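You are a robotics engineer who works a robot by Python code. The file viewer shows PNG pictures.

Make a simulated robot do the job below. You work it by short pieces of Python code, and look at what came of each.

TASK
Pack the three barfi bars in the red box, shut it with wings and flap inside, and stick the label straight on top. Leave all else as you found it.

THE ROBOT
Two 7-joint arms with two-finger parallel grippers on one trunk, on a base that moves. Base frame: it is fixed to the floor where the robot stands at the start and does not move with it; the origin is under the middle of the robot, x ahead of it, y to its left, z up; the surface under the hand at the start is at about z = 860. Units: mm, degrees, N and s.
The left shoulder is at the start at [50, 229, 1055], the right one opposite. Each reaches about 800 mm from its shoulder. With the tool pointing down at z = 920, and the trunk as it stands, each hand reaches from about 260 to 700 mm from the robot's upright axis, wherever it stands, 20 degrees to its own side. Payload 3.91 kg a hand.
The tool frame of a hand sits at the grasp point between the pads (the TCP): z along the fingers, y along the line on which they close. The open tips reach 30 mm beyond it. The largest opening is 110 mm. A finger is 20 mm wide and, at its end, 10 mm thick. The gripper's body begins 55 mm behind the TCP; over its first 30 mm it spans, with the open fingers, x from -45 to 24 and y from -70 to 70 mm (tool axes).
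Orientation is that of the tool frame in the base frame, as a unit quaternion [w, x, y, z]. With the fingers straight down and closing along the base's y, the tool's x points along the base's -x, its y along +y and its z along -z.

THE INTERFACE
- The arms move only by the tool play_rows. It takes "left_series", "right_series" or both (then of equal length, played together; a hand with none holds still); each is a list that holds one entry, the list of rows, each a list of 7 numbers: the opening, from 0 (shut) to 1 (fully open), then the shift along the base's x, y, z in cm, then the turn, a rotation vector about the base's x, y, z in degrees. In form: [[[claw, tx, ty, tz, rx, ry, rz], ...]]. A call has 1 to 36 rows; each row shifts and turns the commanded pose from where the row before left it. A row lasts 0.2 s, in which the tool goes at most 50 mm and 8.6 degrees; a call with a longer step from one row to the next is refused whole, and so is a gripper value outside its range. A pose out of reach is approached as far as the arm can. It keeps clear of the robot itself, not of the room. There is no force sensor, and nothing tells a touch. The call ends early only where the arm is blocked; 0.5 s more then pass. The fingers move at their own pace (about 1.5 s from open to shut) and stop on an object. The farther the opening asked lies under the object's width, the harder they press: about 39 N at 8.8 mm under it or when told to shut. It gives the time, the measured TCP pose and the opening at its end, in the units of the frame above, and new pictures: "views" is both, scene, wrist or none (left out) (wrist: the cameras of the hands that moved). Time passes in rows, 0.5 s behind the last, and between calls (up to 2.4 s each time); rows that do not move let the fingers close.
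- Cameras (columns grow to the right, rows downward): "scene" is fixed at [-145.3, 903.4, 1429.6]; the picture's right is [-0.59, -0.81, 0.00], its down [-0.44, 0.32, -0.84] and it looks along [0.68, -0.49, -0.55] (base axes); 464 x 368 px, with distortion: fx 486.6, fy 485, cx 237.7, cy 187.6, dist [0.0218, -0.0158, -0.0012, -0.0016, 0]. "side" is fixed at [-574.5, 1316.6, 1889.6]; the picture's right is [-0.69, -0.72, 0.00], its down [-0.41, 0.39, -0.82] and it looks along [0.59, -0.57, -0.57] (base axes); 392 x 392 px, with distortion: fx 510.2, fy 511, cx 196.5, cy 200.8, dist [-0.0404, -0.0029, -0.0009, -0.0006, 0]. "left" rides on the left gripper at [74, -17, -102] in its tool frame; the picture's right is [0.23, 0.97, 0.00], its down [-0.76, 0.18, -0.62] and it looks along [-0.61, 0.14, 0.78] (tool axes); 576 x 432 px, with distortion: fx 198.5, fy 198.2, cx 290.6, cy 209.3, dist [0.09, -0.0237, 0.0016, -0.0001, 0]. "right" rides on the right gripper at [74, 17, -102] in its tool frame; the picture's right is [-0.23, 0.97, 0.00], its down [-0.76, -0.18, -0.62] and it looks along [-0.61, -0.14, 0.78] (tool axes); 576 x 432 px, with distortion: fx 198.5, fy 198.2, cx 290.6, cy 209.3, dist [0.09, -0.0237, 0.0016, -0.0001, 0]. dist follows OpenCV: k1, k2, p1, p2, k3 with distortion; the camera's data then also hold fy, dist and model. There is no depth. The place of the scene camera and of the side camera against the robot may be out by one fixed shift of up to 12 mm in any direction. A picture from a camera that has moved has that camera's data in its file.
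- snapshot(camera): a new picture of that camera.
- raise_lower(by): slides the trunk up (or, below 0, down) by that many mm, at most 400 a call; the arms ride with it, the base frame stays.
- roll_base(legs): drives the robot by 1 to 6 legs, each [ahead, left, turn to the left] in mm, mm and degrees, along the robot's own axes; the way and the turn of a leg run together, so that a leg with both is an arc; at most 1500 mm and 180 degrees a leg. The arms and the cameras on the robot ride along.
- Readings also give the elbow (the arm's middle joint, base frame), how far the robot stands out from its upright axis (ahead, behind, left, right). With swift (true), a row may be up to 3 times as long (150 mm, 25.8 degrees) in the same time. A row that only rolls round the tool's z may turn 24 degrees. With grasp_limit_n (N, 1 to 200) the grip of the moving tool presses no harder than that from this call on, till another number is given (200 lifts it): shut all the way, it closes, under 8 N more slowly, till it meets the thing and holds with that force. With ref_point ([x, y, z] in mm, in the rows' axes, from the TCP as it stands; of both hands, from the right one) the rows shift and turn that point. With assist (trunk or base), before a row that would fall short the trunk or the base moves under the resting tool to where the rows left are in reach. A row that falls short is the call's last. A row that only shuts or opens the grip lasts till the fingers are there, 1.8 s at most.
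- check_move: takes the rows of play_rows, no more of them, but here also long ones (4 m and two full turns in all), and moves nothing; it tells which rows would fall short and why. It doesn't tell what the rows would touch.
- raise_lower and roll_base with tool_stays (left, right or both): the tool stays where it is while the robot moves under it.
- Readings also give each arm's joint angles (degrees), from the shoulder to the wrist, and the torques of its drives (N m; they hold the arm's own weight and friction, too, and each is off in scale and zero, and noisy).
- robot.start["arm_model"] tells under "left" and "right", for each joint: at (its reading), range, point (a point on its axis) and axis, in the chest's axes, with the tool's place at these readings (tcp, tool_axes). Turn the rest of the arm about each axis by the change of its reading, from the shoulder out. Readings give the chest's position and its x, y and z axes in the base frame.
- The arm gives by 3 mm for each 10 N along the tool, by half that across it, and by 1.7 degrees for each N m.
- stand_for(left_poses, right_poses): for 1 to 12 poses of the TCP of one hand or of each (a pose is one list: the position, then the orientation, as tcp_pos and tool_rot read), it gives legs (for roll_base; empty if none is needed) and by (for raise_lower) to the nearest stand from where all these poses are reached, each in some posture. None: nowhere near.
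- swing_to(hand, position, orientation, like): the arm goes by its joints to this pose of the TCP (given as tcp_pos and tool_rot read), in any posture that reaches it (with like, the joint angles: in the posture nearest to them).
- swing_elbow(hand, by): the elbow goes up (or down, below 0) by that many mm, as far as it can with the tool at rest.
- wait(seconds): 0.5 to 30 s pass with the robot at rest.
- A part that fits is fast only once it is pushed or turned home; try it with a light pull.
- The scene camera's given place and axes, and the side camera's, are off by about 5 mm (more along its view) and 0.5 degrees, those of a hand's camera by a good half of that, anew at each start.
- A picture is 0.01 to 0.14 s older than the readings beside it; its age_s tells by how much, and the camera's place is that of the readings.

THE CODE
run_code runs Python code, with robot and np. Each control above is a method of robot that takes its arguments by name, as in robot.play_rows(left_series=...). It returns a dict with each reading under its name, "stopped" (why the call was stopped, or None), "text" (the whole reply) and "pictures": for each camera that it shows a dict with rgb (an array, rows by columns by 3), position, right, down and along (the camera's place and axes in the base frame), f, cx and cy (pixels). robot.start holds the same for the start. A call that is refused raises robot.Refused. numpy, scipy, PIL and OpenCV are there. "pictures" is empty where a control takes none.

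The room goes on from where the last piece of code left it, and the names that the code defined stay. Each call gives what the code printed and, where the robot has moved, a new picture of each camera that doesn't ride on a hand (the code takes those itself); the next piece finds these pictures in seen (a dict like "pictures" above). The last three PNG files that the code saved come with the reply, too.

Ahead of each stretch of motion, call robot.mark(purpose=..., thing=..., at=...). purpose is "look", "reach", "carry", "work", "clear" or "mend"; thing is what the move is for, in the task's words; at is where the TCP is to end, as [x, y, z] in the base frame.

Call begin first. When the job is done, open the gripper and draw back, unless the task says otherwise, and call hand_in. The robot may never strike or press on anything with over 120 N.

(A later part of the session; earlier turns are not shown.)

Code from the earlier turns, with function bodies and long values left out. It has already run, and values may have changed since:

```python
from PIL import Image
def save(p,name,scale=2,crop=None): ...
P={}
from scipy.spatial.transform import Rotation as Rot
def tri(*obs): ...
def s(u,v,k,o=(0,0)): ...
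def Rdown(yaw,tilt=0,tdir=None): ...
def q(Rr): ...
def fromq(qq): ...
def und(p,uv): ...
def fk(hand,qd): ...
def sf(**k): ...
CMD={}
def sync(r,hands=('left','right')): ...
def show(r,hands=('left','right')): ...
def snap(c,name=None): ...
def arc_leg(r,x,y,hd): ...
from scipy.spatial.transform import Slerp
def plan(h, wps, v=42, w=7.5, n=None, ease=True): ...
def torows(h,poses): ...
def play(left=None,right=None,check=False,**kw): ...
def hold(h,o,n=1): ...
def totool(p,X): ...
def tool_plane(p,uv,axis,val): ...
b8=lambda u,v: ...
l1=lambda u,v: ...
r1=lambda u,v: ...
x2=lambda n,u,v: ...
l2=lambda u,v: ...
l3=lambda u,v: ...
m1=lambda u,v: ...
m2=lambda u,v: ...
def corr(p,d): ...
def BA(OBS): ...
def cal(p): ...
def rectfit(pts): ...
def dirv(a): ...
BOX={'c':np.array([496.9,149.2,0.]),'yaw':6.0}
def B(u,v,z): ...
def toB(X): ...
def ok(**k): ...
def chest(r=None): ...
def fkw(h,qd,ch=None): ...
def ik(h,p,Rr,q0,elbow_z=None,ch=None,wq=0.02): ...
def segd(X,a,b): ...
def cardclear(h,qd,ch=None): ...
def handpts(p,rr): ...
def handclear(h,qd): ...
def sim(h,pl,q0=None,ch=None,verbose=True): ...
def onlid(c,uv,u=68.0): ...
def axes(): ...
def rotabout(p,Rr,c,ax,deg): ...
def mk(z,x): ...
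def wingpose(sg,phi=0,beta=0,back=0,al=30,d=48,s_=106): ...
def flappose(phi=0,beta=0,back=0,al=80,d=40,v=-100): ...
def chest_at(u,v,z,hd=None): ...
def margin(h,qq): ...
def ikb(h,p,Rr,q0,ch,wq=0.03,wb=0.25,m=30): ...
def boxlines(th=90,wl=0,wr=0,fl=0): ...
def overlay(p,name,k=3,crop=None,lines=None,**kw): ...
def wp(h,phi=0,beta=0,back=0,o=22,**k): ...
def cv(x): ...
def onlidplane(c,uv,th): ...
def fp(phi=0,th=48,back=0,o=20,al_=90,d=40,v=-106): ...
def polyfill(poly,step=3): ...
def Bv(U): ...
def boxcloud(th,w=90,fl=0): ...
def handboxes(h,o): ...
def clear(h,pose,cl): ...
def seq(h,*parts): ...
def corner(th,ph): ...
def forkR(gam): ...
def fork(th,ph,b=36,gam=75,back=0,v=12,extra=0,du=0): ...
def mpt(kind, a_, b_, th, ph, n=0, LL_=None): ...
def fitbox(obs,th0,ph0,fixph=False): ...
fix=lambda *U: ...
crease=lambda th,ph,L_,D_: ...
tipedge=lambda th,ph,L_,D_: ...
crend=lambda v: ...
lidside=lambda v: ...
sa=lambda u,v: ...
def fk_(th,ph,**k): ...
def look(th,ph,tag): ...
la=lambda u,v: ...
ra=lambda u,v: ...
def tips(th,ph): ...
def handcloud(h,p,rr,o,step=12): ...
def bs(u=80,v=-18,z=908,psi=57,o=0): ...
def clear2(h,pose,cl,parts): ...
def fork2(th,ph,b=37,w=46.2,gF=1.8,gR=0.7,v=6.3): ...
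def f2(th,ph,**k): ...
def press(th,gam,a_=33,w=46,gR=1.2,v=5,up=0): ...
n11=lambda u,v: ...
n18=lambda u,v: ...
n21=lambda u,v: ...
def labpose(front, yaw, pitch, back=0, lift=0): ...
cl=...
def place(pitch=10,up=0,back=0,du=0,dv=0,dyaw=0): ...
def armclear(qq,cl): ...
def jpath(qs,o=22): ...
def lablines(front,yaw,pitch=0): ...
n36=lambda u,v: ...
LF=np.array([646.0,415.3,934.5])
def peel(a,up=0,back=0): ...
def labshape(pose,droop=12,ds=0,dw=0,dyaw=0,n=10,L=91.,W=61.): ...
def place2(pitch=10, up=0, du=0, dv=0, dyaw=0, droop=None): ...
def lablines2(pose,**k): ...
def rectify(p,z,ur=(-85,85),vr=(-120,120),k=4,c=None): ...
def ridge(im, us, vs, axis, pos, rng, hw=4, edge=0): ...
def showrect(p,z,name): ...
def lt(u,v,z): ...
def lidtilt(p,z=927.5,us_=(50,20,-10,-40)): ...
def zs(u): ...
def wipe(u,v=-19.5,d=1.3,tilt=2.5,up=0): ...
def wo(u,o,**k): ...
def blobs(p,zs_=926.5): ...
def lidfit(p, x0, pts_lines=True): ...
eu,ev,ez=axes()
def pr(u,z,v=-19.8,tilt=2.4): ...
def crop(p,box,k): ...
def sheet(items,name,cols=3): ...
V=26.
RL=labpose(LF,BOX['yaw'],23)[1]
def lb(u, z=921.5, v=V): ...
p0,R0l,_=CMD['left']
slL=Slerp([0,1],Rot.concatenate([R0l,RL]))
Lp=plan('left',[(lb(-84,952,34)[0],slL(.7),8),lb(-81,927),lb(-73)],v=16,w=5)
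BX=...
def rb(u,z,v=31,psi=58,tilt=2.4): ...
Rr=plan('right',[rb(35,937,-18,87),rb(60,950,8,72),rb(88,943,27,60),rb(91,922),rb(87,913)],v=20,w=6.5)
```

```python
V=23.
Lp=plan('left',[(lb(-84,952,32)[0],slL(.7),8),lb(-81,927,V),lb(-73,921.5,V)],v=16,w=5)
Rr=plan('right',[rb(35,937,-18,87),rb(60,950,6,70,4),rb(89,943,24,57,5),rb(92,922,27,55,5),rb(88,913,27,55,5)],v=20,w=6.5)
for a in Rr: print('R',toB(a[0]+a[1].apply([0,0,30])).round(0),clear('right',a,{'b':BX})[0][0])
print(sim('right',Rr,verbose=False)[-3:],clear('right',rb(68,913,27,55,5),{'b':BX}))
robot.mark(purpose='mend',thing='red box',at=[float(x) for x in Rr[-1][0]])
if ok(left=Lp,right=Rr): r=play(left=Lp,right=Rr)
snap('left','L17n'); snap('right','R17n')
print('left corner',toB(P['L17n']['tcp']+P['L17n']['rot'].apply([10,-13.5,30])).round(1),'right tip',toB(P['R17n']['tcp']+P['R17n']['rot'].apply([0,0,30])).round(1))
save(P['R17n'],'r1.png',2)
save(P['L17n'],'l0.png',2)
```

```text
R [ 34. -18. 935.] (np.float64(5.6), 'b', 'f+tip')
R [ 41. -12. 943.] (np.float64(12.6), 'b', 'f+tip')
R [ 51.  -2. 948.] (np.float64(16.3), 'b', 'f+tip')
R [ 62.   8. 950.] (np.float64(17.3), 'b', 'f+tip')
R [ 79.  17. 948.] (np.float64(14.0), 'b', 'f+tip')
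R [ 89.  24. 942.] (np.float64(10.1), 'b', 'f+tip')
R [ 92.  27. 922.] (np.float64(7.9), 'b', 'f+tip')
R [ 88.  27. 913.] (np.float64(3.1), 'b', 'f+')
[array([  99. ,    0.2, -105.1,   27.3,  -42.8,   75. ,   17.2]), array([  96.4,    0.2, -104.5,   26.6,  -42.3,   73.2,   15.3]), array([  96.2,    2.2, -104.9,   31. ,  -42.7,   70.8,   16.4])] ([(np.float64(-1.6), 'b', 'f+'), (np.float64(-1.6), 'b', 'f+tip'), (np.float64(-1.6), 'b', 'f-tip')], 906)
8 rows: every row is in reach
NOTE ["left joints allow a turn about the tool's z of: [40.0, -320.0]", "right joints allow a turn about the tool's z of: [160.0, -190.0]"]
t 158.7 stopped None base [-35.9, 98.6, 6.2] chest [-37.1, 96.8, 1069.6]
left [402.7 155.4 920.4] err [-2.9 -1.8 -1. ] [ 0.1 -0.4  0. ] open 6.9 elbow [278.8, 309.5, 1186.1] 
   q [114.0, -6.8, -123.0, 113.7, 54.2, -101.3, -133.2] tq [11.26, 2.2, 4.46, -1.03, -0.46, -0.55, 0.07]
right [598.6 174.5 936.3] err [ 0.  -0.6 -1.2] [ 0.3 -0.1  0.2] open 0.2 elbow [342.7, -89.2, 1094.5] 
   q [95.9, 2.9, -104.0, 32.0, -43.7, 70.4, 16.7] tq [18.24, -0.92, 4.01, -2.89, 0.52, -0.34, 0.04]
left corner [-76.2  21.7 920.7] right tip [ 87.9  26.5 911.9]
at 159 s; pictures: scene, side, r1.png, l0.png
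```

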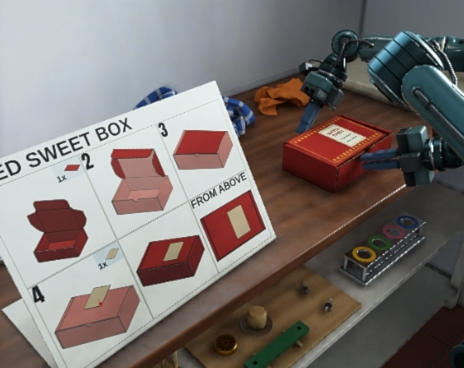

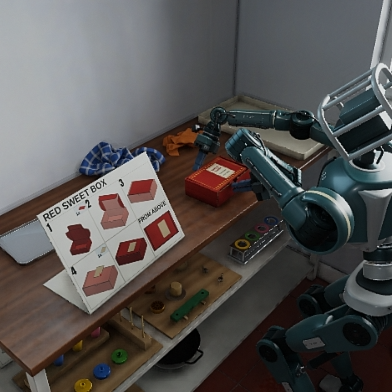

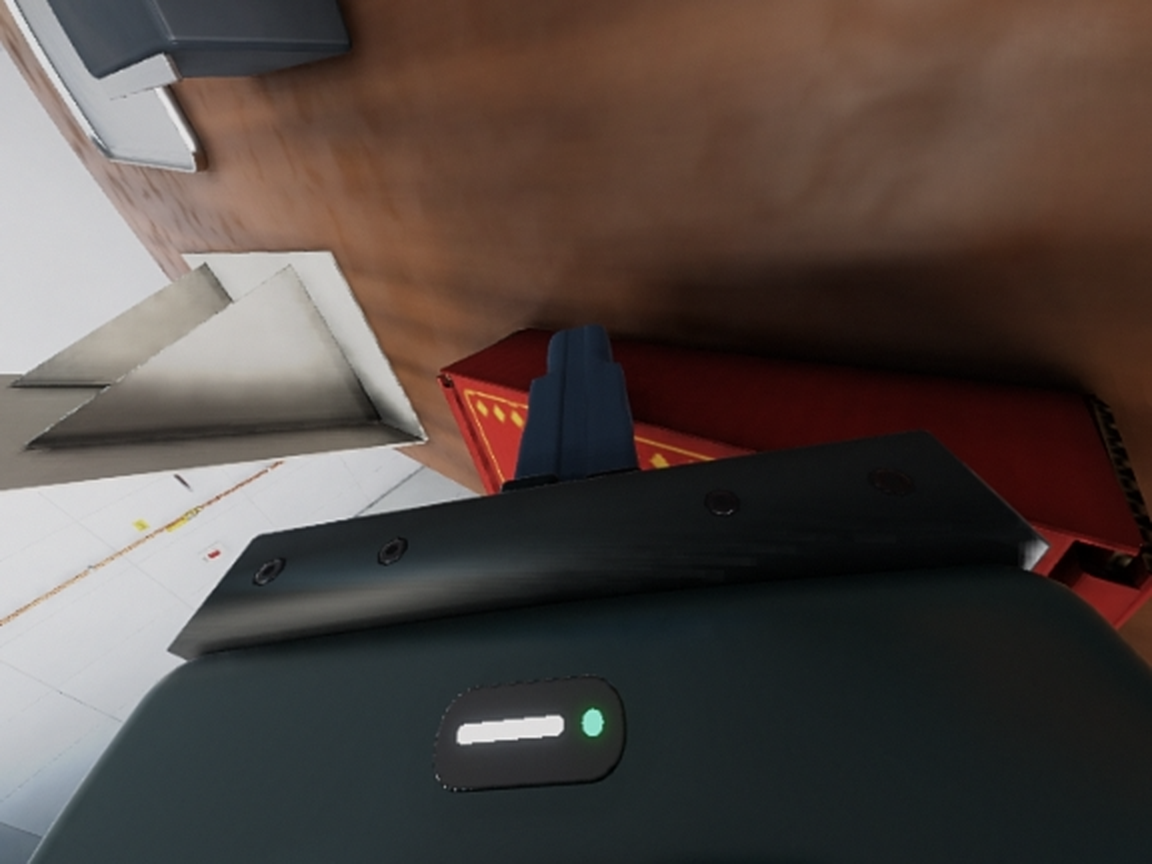

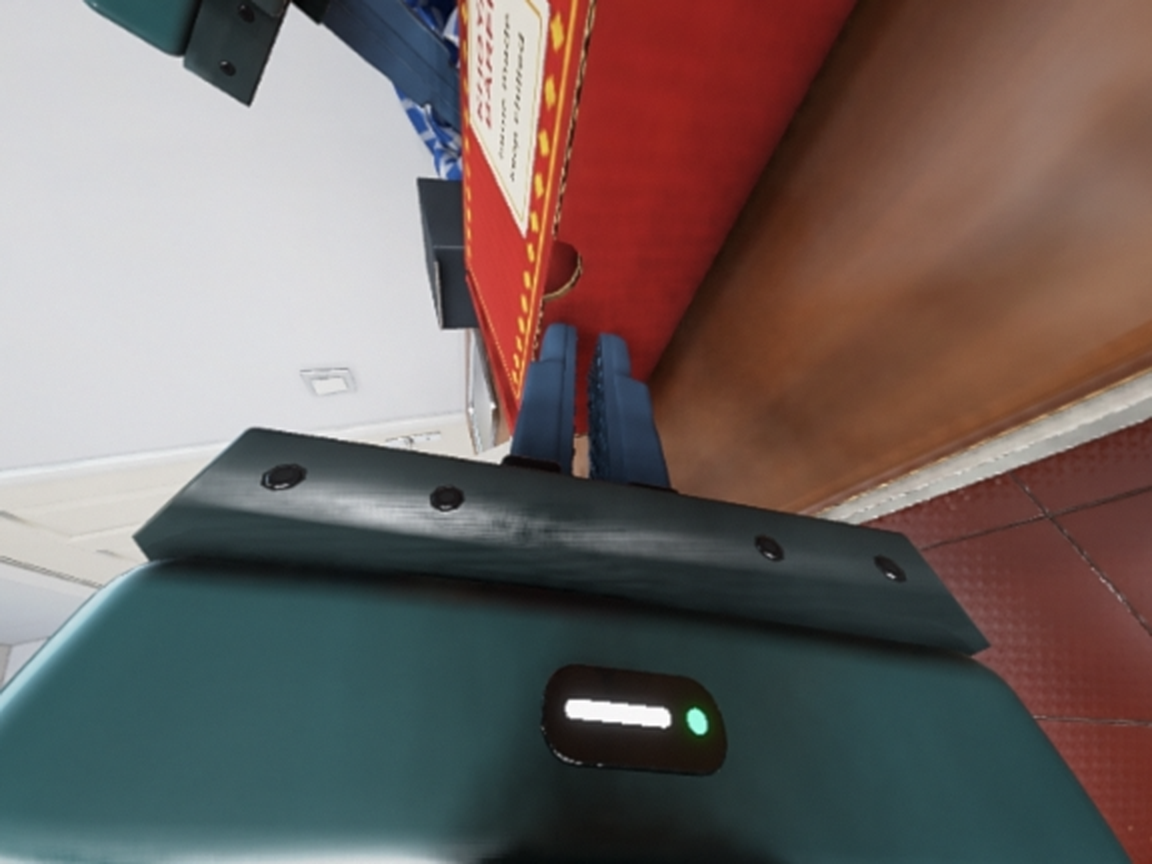

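```python
Lp=[cv(lb(u,921.5,V+1)) for u in (-70.5,-69)]
Rr=[cv(rb(u,913,27,55,5)) for u in (85,81,78,75,72.5,70.5,70)]
robot.mark(purpose='mend',thing='red box',at=[float(x) for x in Rr[-1][0]])
if ok(left=Lp,right=Rr): r=play(left=Lp,right=Rr)
snap('left','L18n'); snap('right','R18n')
print('left corner',toB(P['L18n']['tcp']+P['L18n']['rot'].apply([10,-13.5,30])).round(1),'right tip',toB(P['R18n']['tcp']+P['R18n']['rot'].apply([0,0,30])).round(1))
save(P['R18n'],'r1.png',2)
save(P['L18n'],'l0.png',2)
sheet([crop(P['R17n'],(200,160,280,240),6),crop(P['R18n'],(200,160,280,240),6),crop(P['R17n'],(496,220,576,320),6),crop(P['R18n'],(496,220,576,320),6)],'a.png',2)
```

```text
7 rows: every row is in reach
NOTE ["left joints allow a turn about the tool's z of: [40.0, -320.0]", "right joints allow a turn about the tool's z of: [160.0, -200.0]"]
t 160.3 stopped None base [-35.9, 98.6, 6.2] chest [-36.4, 97.1, 1071.3]
left [404.5 157.5 919.2] err [-4.9 -1.4 -2.2] [ 0.1 -0.4  0. ] open 6.8 elbow [274.5, 308.2, 1184.8] 
   q [113.9, -6.7, -123.3, 113.7, 53.9, -101.1, -133.1] tq [11.64, 3.2, 3.09, -3.04, -1.13, -0.28, 0.07]
right [585.9 169.7 935.7] err [ 5.1 -2.3 -1.8] [ 0.2 -0.9 -0.5] open 0.2 elbow [343.7, -120.4, 1109.8] 
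   q [98.2, 8.2, -106.5, 43.8, -43.2, 64.5, 20.7] tq [16.46, -2.62, 4.52, 0.92, 1.43, 2.05, 0.11]
left corner [-74.   23.5 919.5] right tip [ 75.2  23.8 911.3]
at 160 s; pictures: scene, side, r1.png, l0.png, a.png
```

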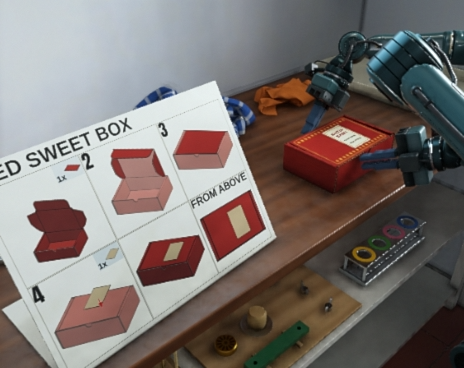

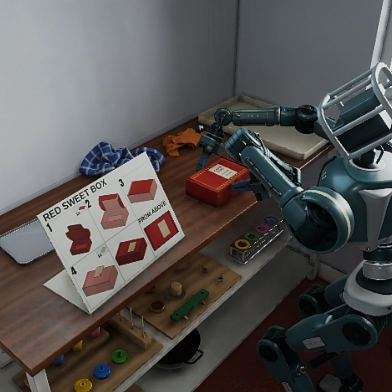

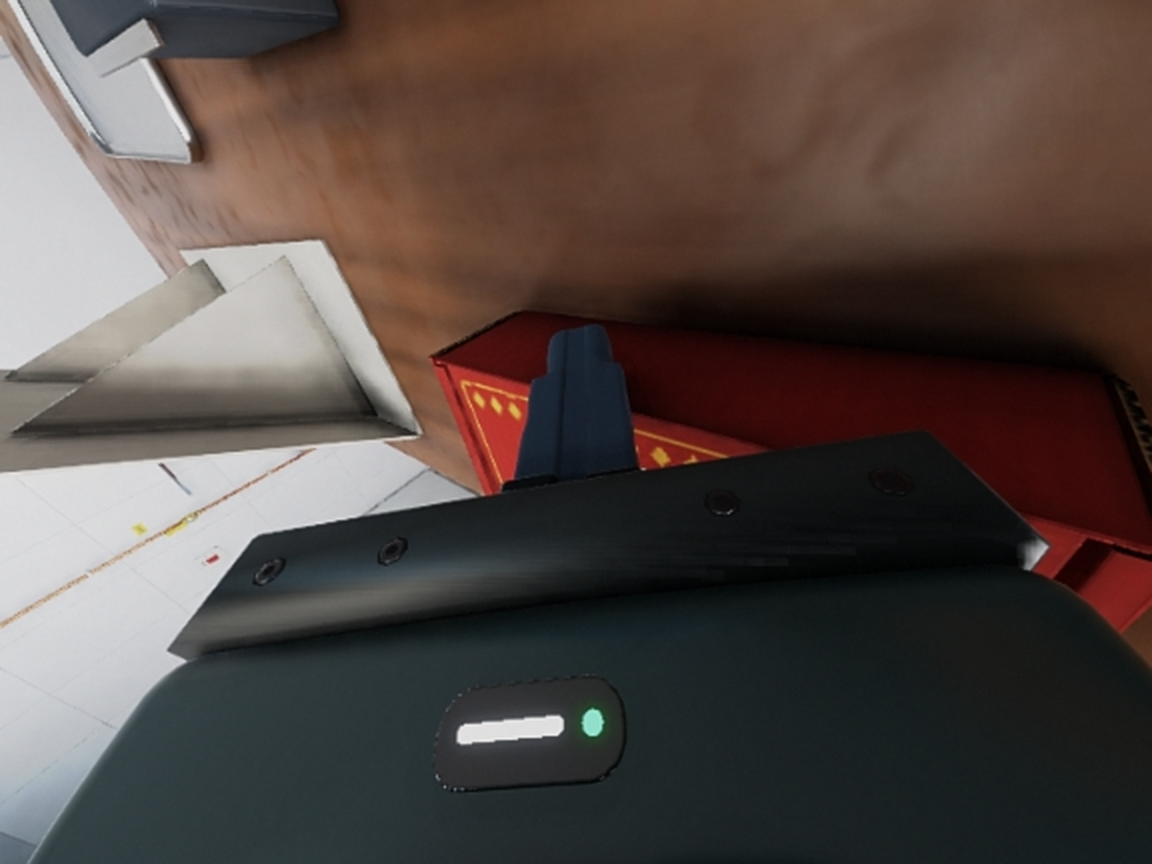

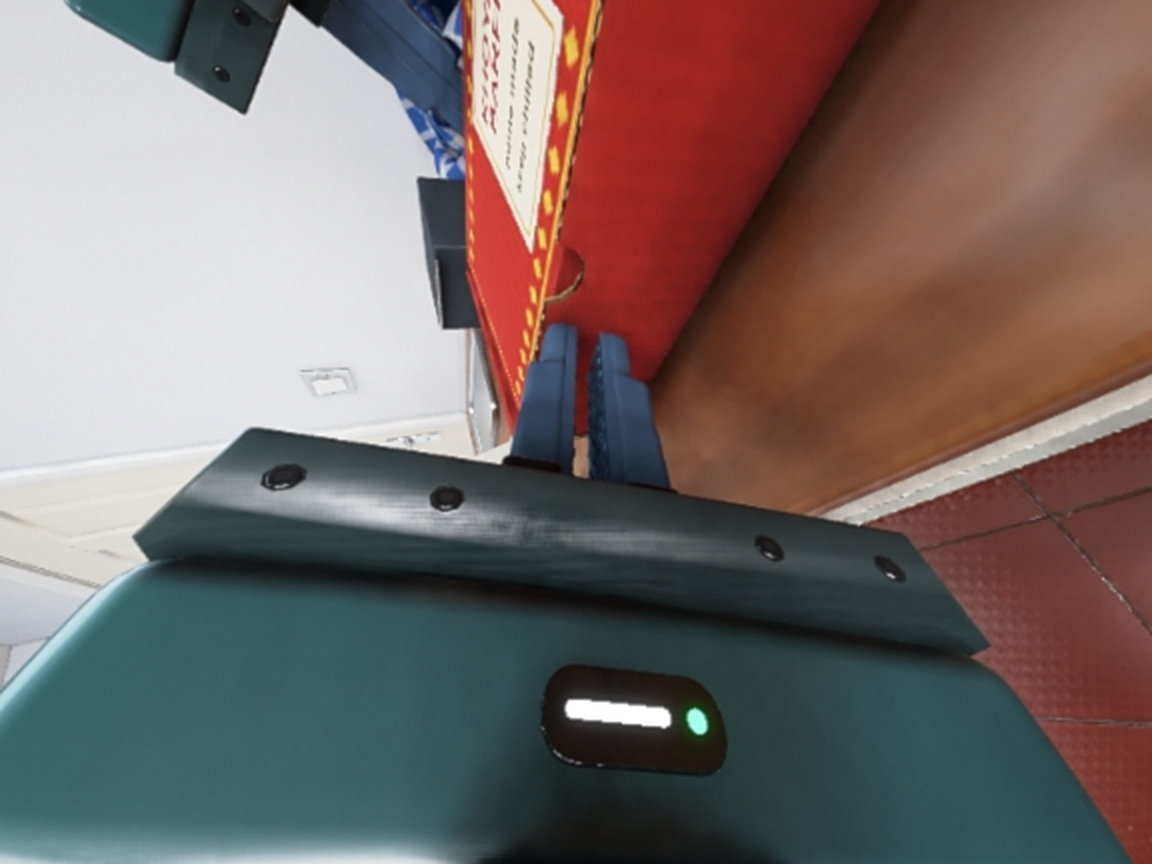

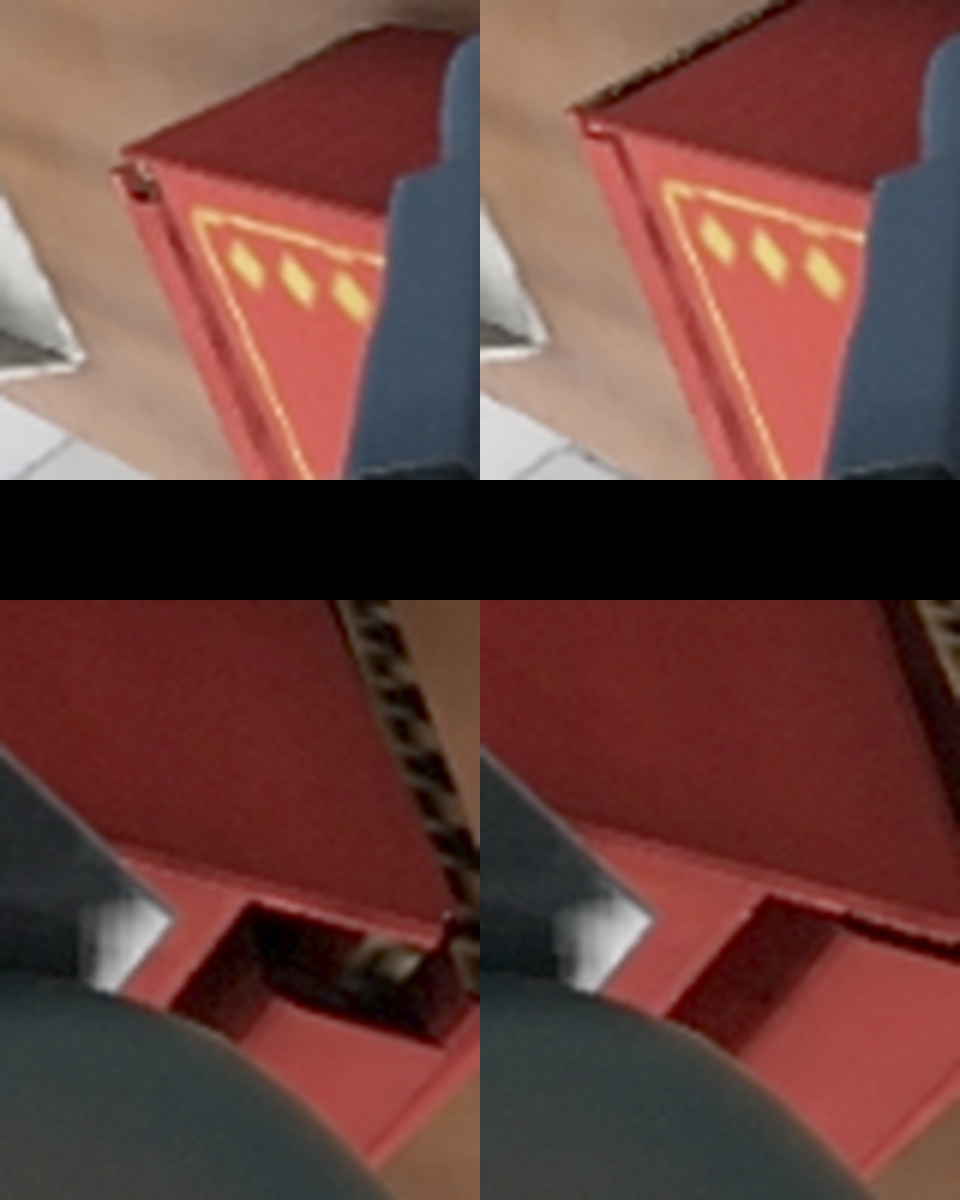

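```python
def o_(w,o): return (w[0],w[1],o)
Rr=plan('right',[rb(86,914,26,55,5),rb(92,936,22,56,5),o_(rb(80,975,5,66,3),20),o_(rb(48,1005,-38,80,0),55)],v=22,w=6.5)
Lp=plan('left',[lb(-82,922,25),lb(-96,945,36),o_(lb(-104,1000,70),45)],v=18,w=6,n=len(Rr))
for a in Rr: print('R',toB(a[0]+a[1].apply([0,0,30])).round(0),clear('right',a,{'b':BX})[0][0])
for a in Lp: print('L',toB(a[0]+a[1].apply([0,0,30])).round(0),clear('left',a,{'b':BX,'card':cl['card']})[0][0])
print(sim('left',Lp,verbose=False)[-1])
robot.mark(purpose='clear',thing='red box',at=[float(x) for x in Rr[-1][0]])
if ok(left=Lp,right=Rr): r=play(left=Lp,right=Rr,grasp_limit_n=200)
snap('left','L19n'); snap('right','R19n')
im,us,vs=showrect(P['R19n'],926.5,'r0.png')
try: x=lidfit(P['R19n'],[-4,-1,925.5,-1,1.5])
except Exception as e_: print(e_)
save(P['R19n'],'r1.png',3,(100,60,480,300))
save(P['L19n'],'l0.png',2)
```

```text
R [ 82.  26. 913.] (np.float64(-1.6), 'b', 'f+')
R [ 91.  24. 926.] (np.float64(7.2), 'b', 'f+tip')
R [ 91.  19. 946.] (np.float64(13.4), 'b', 'f+tip')
R [ 85.  11. 965.] (np.float64(27.9), 'b', 'f+tip')
R [ 77.   1. 979.] (np.float64(41.9), 'b', 'f+tip')
R [ 68. -12. 991.] (np.float64(54.0), 'b', 'f+tip')
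R [  55.  -29. 1001.] (np.float64(65.1), 'b', 'f+tip')
R [  48.  -38. 1005.] (np.float64(69.9), 'b', 'f+tip')
L [-85.  34. 910.] (np.float64(4.4), 'b', 'f-tip')
L [-96.  37. 915.] (np.float64(14.5), 'b', 'f-tip')
L [-103.   44.  930.] (np.float64(25.3), 'b', 'f-tip')
L [-106.   51.  943.] (np.float64(34.3), 'b', 'f+tip')
L [-110.   58.  956.] (np.float64(41.7), 'b', 'f+tip')
L [-112.   66.  969.] (np.float64(48.7), 'b', 'f+tip')
L [-112.   75.  982.] (np.float64(54.5), 'b', 'f+tip')
L [-112.   80.  989.] (np.float64(57.1), 'b', 'f+tip')
[ 125.     4.8 -114.8  128.    61.1 -104.4 -136.8]
8 rows: every row is in reach
NOTE ["left joints allow a turn about the tool's z of: [40.0, -310.0]", "right joints allow a turn about the tool's z of: [150.0, -200.0]"]
t 162.5 stopped None base [-35.9, 98.6, 6.2] chest [-35.8, 96.6, 1070.5]
left [365.4 197.9 998.4] err [-1.7 -0.4 -1.5] [-0.2 -0.1 -0.3] open 44.6 elbow [230.3, 348.7, 1260.9] 
   q [129.7, 2.4, -117.7, 128.3, 64.0, -99.7, -133.8] tq [9.29, 1.52, 4.16, -1.65, -0.55, -0.68, 0.11]
right [ 569.8  114.5 1032.4] err [-0.4 -1.9 -2.1] [ 0.4 -0.   0.3] open 54.9 elbow [324.3, -77.7, 1174.9] 
   q [111.6, 0.2, -113.6, 32.8, -49.8, 91.6, 26.5] tq [16.87, -0.15, 3.03, -4.29, 0.23, -0.14, 0.04]
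lid du,dv,z,yaw,pitch [ -3.3  -1.2 924.9  -2.3   2. ] n 27 5 rms 1.18 z back/front 927.2 922.6
at 163 s; pictures: scene, side, r0.png, r1.png, l0.png
```

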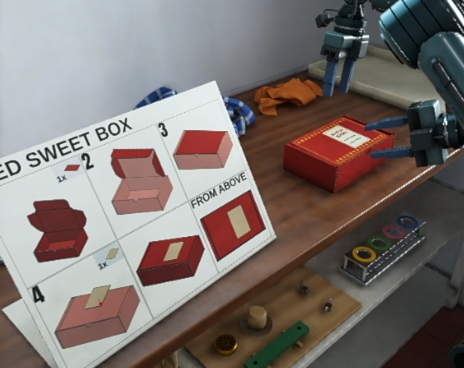

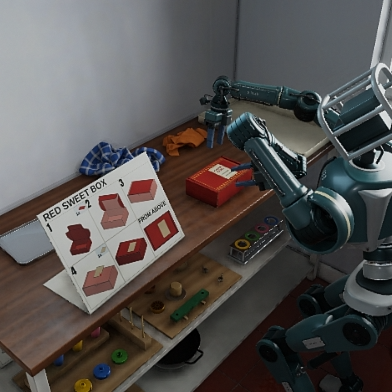

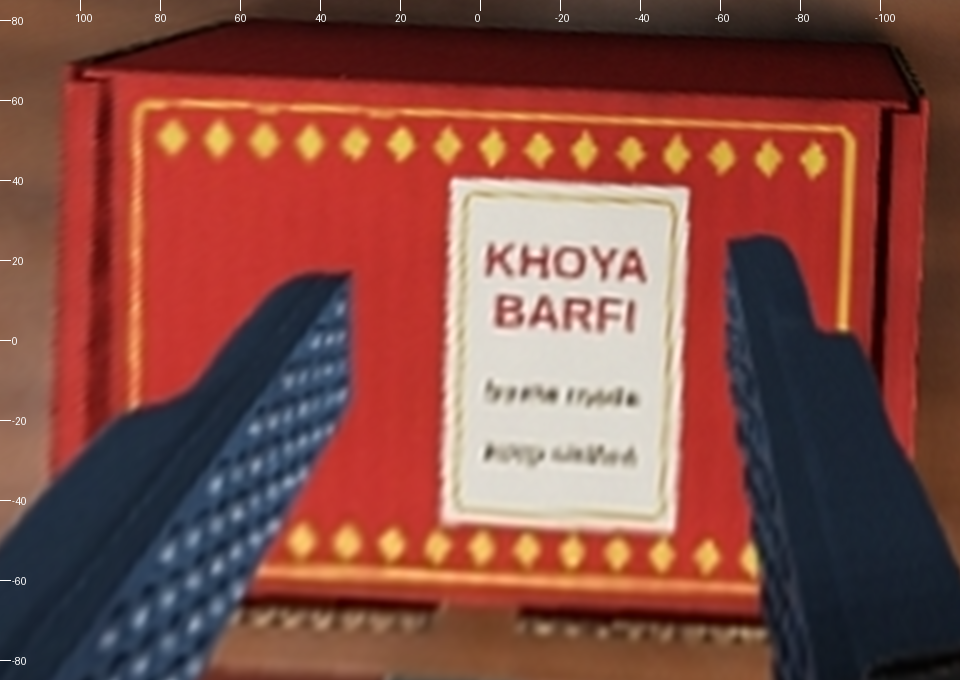

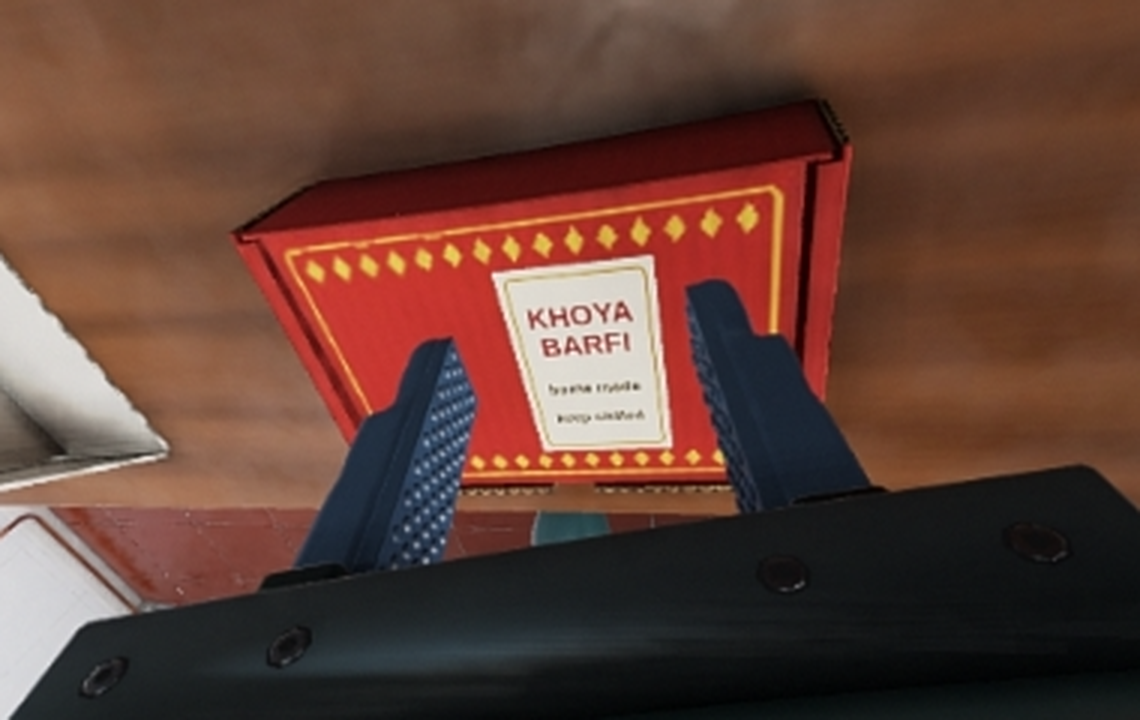

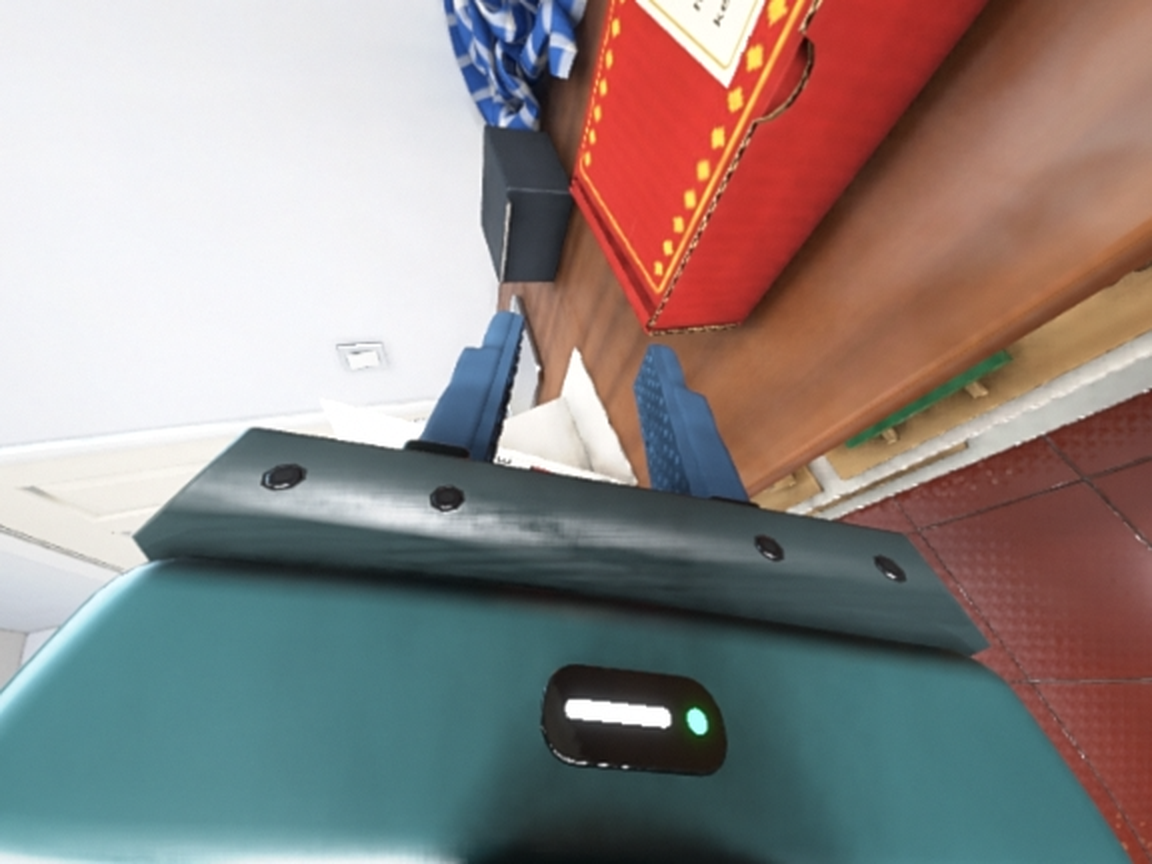

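```python
BOX['c']=np.array(B(x[0],x[1],0));BOX['yaw']=BOX['yaw']+x[3];eu,ev,ez=axes();print(BOX)
im,us,vs=rectify(P['R19n'],925.0)
print('gold back',ridge(im,us,vs,'u',59.5,(-75,15),3.5),'gold front',ridge(im,us,vs,'u',-58.5,(-60,45),3))
print('label far',ridge(im,us,vs,'u',43,(-44,5),3,edge=-1),'near',ridge(im,us,vs,'u',-45.5,(-44,5),2,edge=1))
print('label left',ridge(im,us,vs,'v',10.3,(-38,38),2.2,edge=-1),'right',ridge(im,us,vs,'v',-49,(-38,38),2.2,edge=1))
pL,RLc,_=CMD['left'];pR,RRc,_=CMD['right']
Lp=plan('left',[(pL+[0,45,75],Rot.from_rotvec(ev*np.radians(8))*RLc,80)],v=25)
Rr=plan('right',[(pR+[-60,-120,60],RRc,80)],v=35,n=len(Lp)+1)
print(len(Lp),len(Rr),ok(left=Lp,right=Rr))
qq=sim('left',Lp,verbose=False)[-1];print(qq,cardclear('left',qq),sim('right',Rr,verbose=False)[-1])
cl['rhand']=handcloud('right',Rr[-1][0],Rr[-1][1],80);cl['box']=BX
print(clear2('left',Lp[-1],cl,list(handboxes('left',0))),clear('right',Rr[-1],{'b':BX}))
```

```text
{'c': array([512.5, 149.2,   0. ]), 'yaw': np.float64(7.482739907459953)}
gold back (np.float64(59.18), np.float64(59.19), np.float64(-0.02), np.float64(0.04)) gold front (np.float64(-57.42), np.float64(-57.42), np.float64(0.02), np.float64(0.15))
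label far (np.float64(43.01), np.float64(43.15), np.float64(-0.42), np.float64(0.12)) near (np.float64(-44.14), np.float64(-44.11), np.float64(-0.1), np.float64(0.11))
label left (np.float64(10.46), np.float64(10.46), np.float64(0.58), np.float64(0.18)) right (np.float64(-49.17), np.float64(-49.17), np.float64(-0.0), np.float64(0.21))
6 rows: every row is in reach
5 6 True
[ 139.2   20.1 -111.3  129.    74.4  -94.  -155.7] [390, 376, 221, 374] [ 126.4   26.5 -114.    67.4  -49.8   91.8   33. ]
{'box': np.float64(104.3), 'card': np.float64(212.7), 'holder': np.float64(326.6), 'rhand': np.float64(121.2)} ([(np.float64(143.4), 'b', 'f-tip'), (np.float64(150.1), 'b', 'f+tip'), (np.float64(168.0), 'b', 'f-')], 1056)
at 163 s; pictures: scene, side
```

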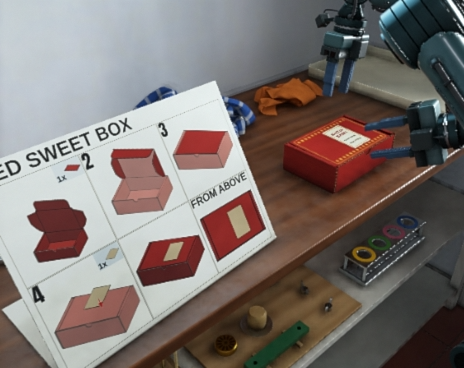

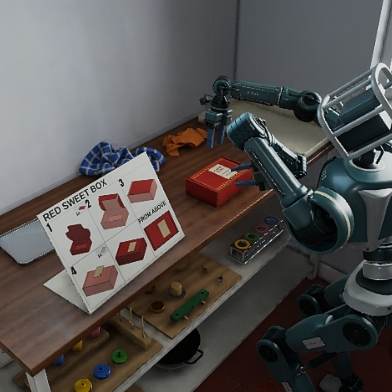

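```python
robot.mark(purpose='clear',thing='red box',at=[float(x_) for x_ in Rr[-1][0]])
if ok(left=Lp,right=Rr): r=play(left=Lp,right=Rr)
snap('scene','Sf');snap('side','Df');snap('right','Rf');snap('left','Lf')
s0=robot.start['pictures']
def plain(p,k): 
    im=Image.fromarray(p['rgb']);return im.resize((int(im.width*k),int(im.height*k)),Image.LANCZOS)
sheet([plain(s0['scene'],1.6),plain(P['Sf'],1.6),plain(s0['side'],1.6),plain(P['Df'],1.6)],'a.png',2)
save(P['Rf'],'r1.png',2);save(P['Lf'],'l0.png',2)
```

```text
6 rows: every row is in reach
NOTE ["left joints allow a turn about the tool's z of: [20.0, -330.0]", "right joints allow a turn about the tool's z of: [150.0, -210.0]"]
t 164.7 stopped None base [-35.9, 98.6, 6.2] chest [-37.1, 97.1, 1069.2]
left [ 365.6  242.9 1073.3] err [-1.5 -0.4 -1.6] [0.  0.2 0.2] open 79.6 elbow [178.3, 437.2, 1288.3] 
   q [139.3, 19.7, -111.2, 128.9, 74.8, -94.1, -155.4] tq [9.42, 0.81, 4.28, -2.53, -0.69, -0.36, 0.09]
right [ 511.8   -4.6 1093.9] err [ 1.6 -1.  -0.6] [ 0.4 -0.   0.1] open 79.9 elbow [281.4, -222.0, 1234.3] 
   q [126.9, 26.3, -115.1, 66.7, -48.8, 91.5, 31.9] tq [14.1, -2.3, 4.79, -4.25, 0.21, -0.21, 0.12]
at 165 s; pictures: scene, side, a.png, r1.png, l0.png
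```

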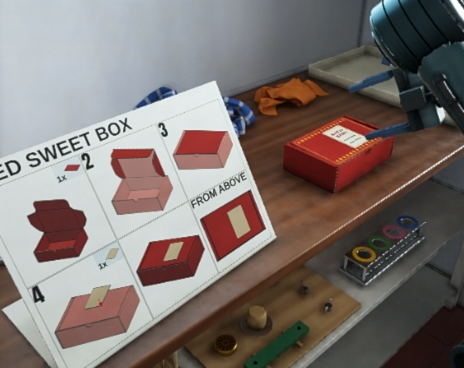

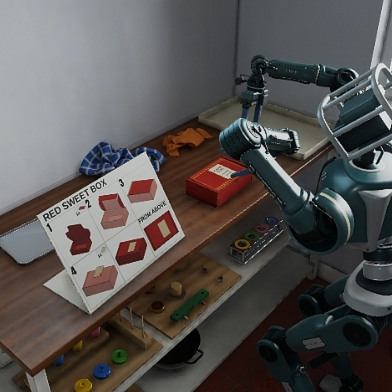

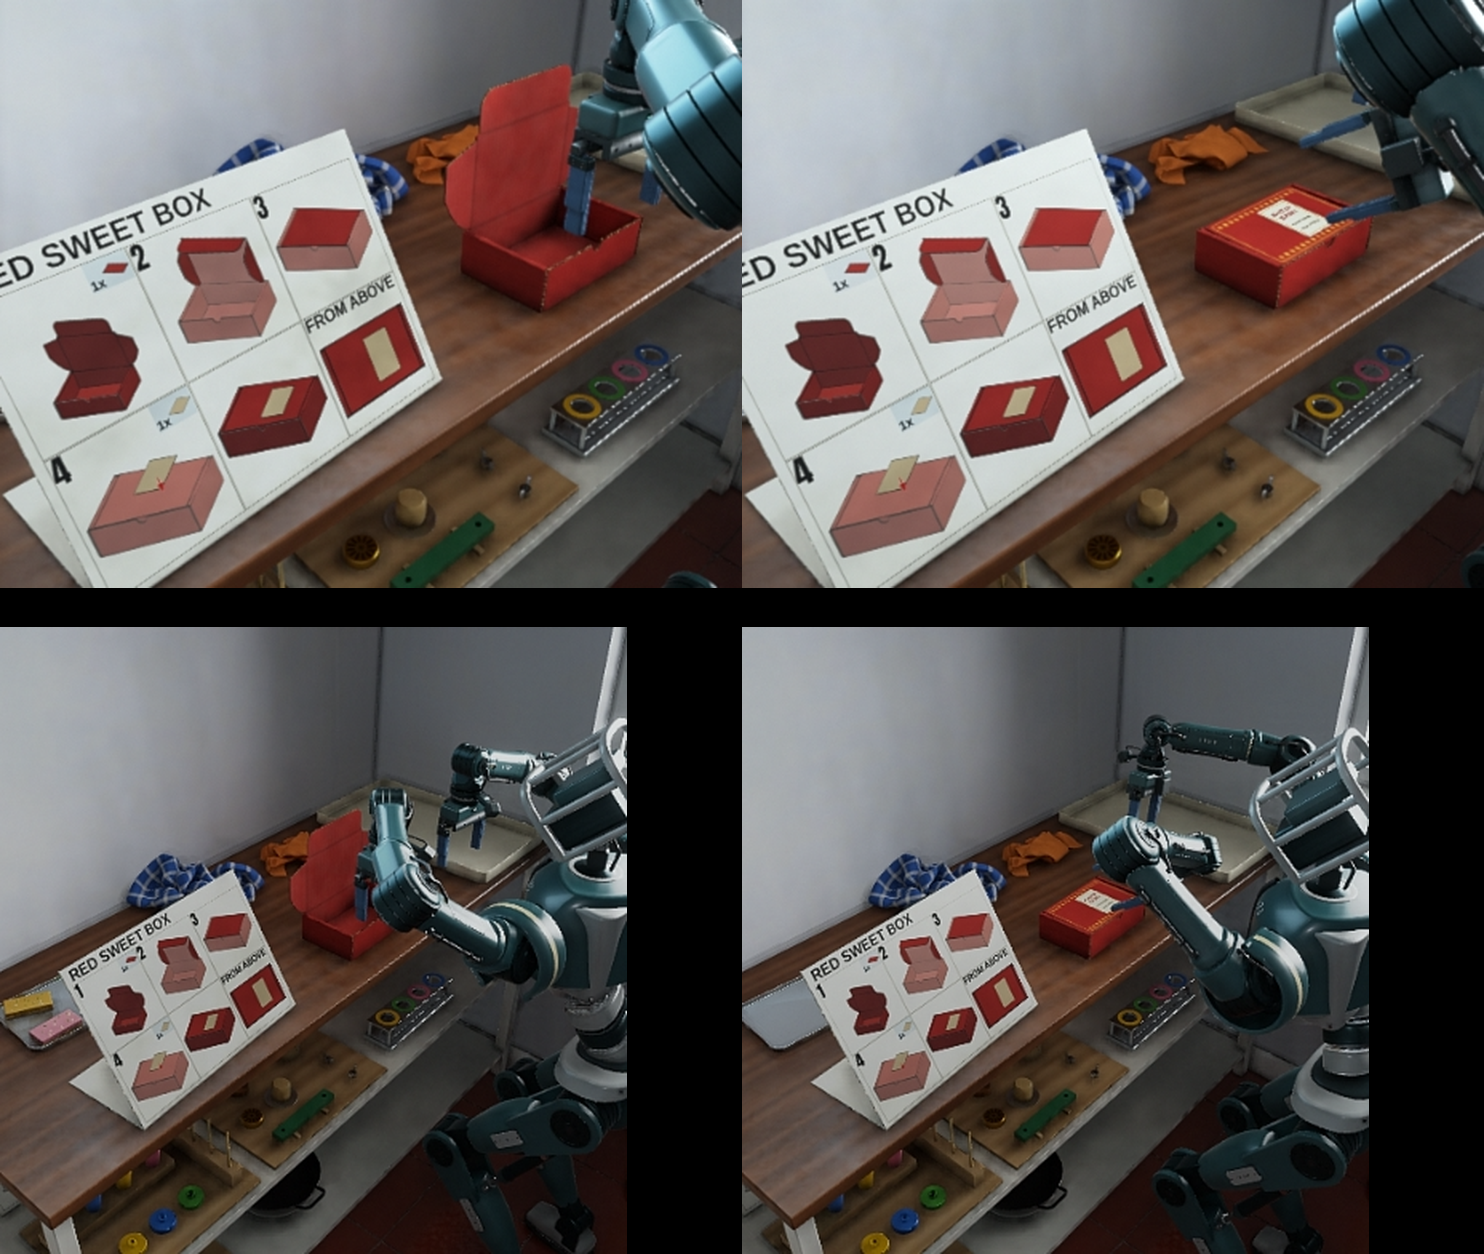

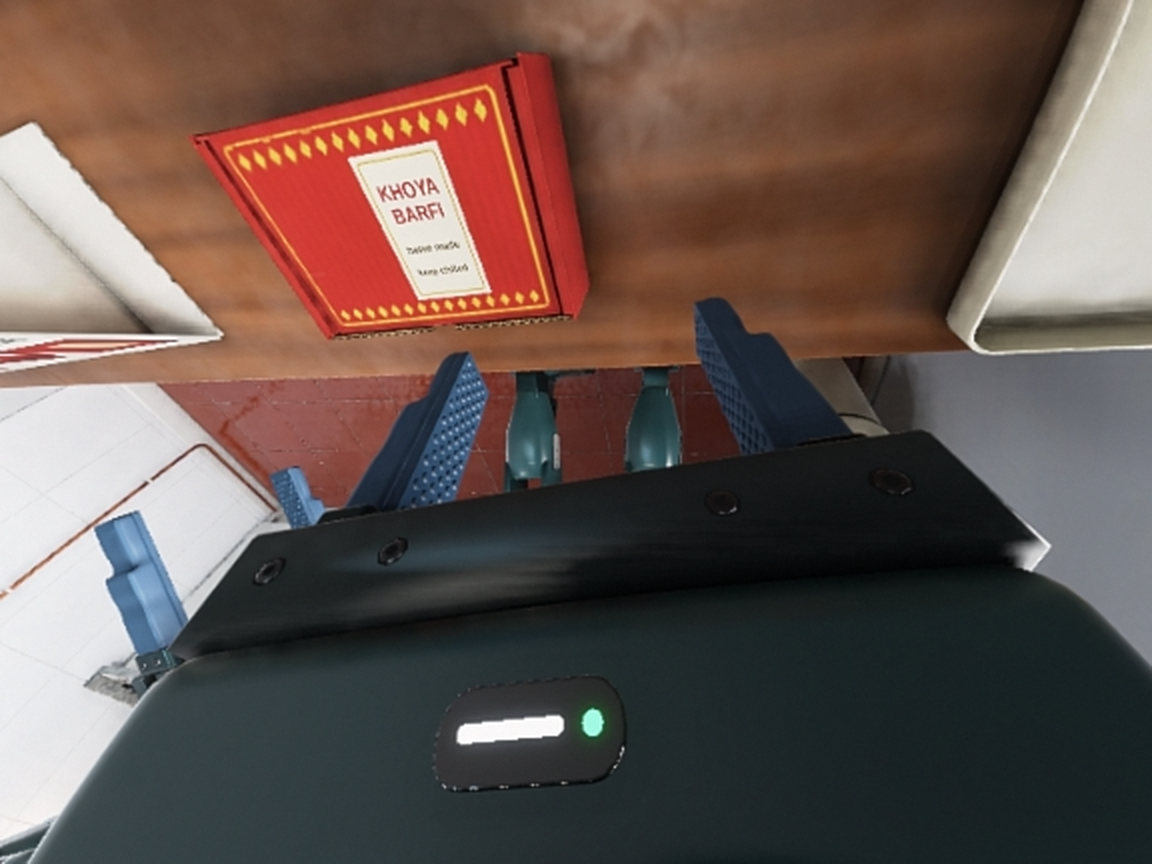

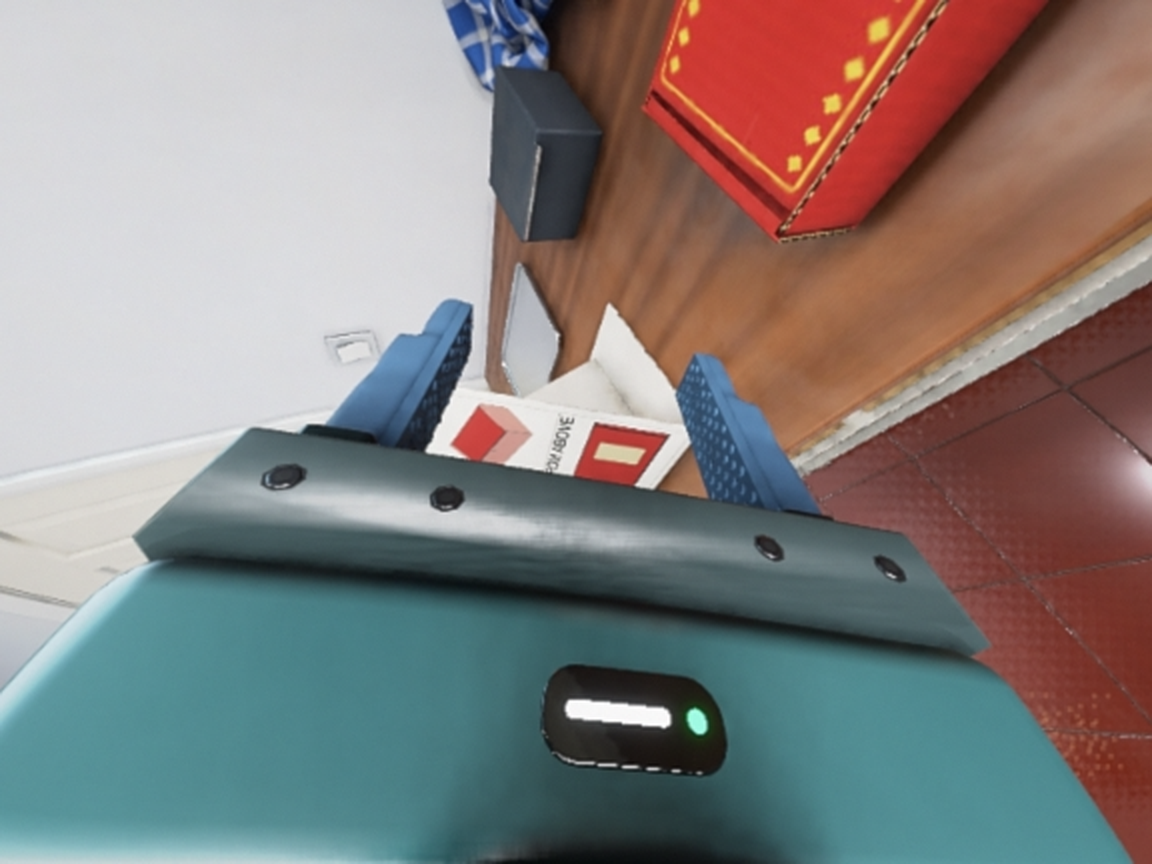

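Request:
hand_in()

```text
Handed in.
```

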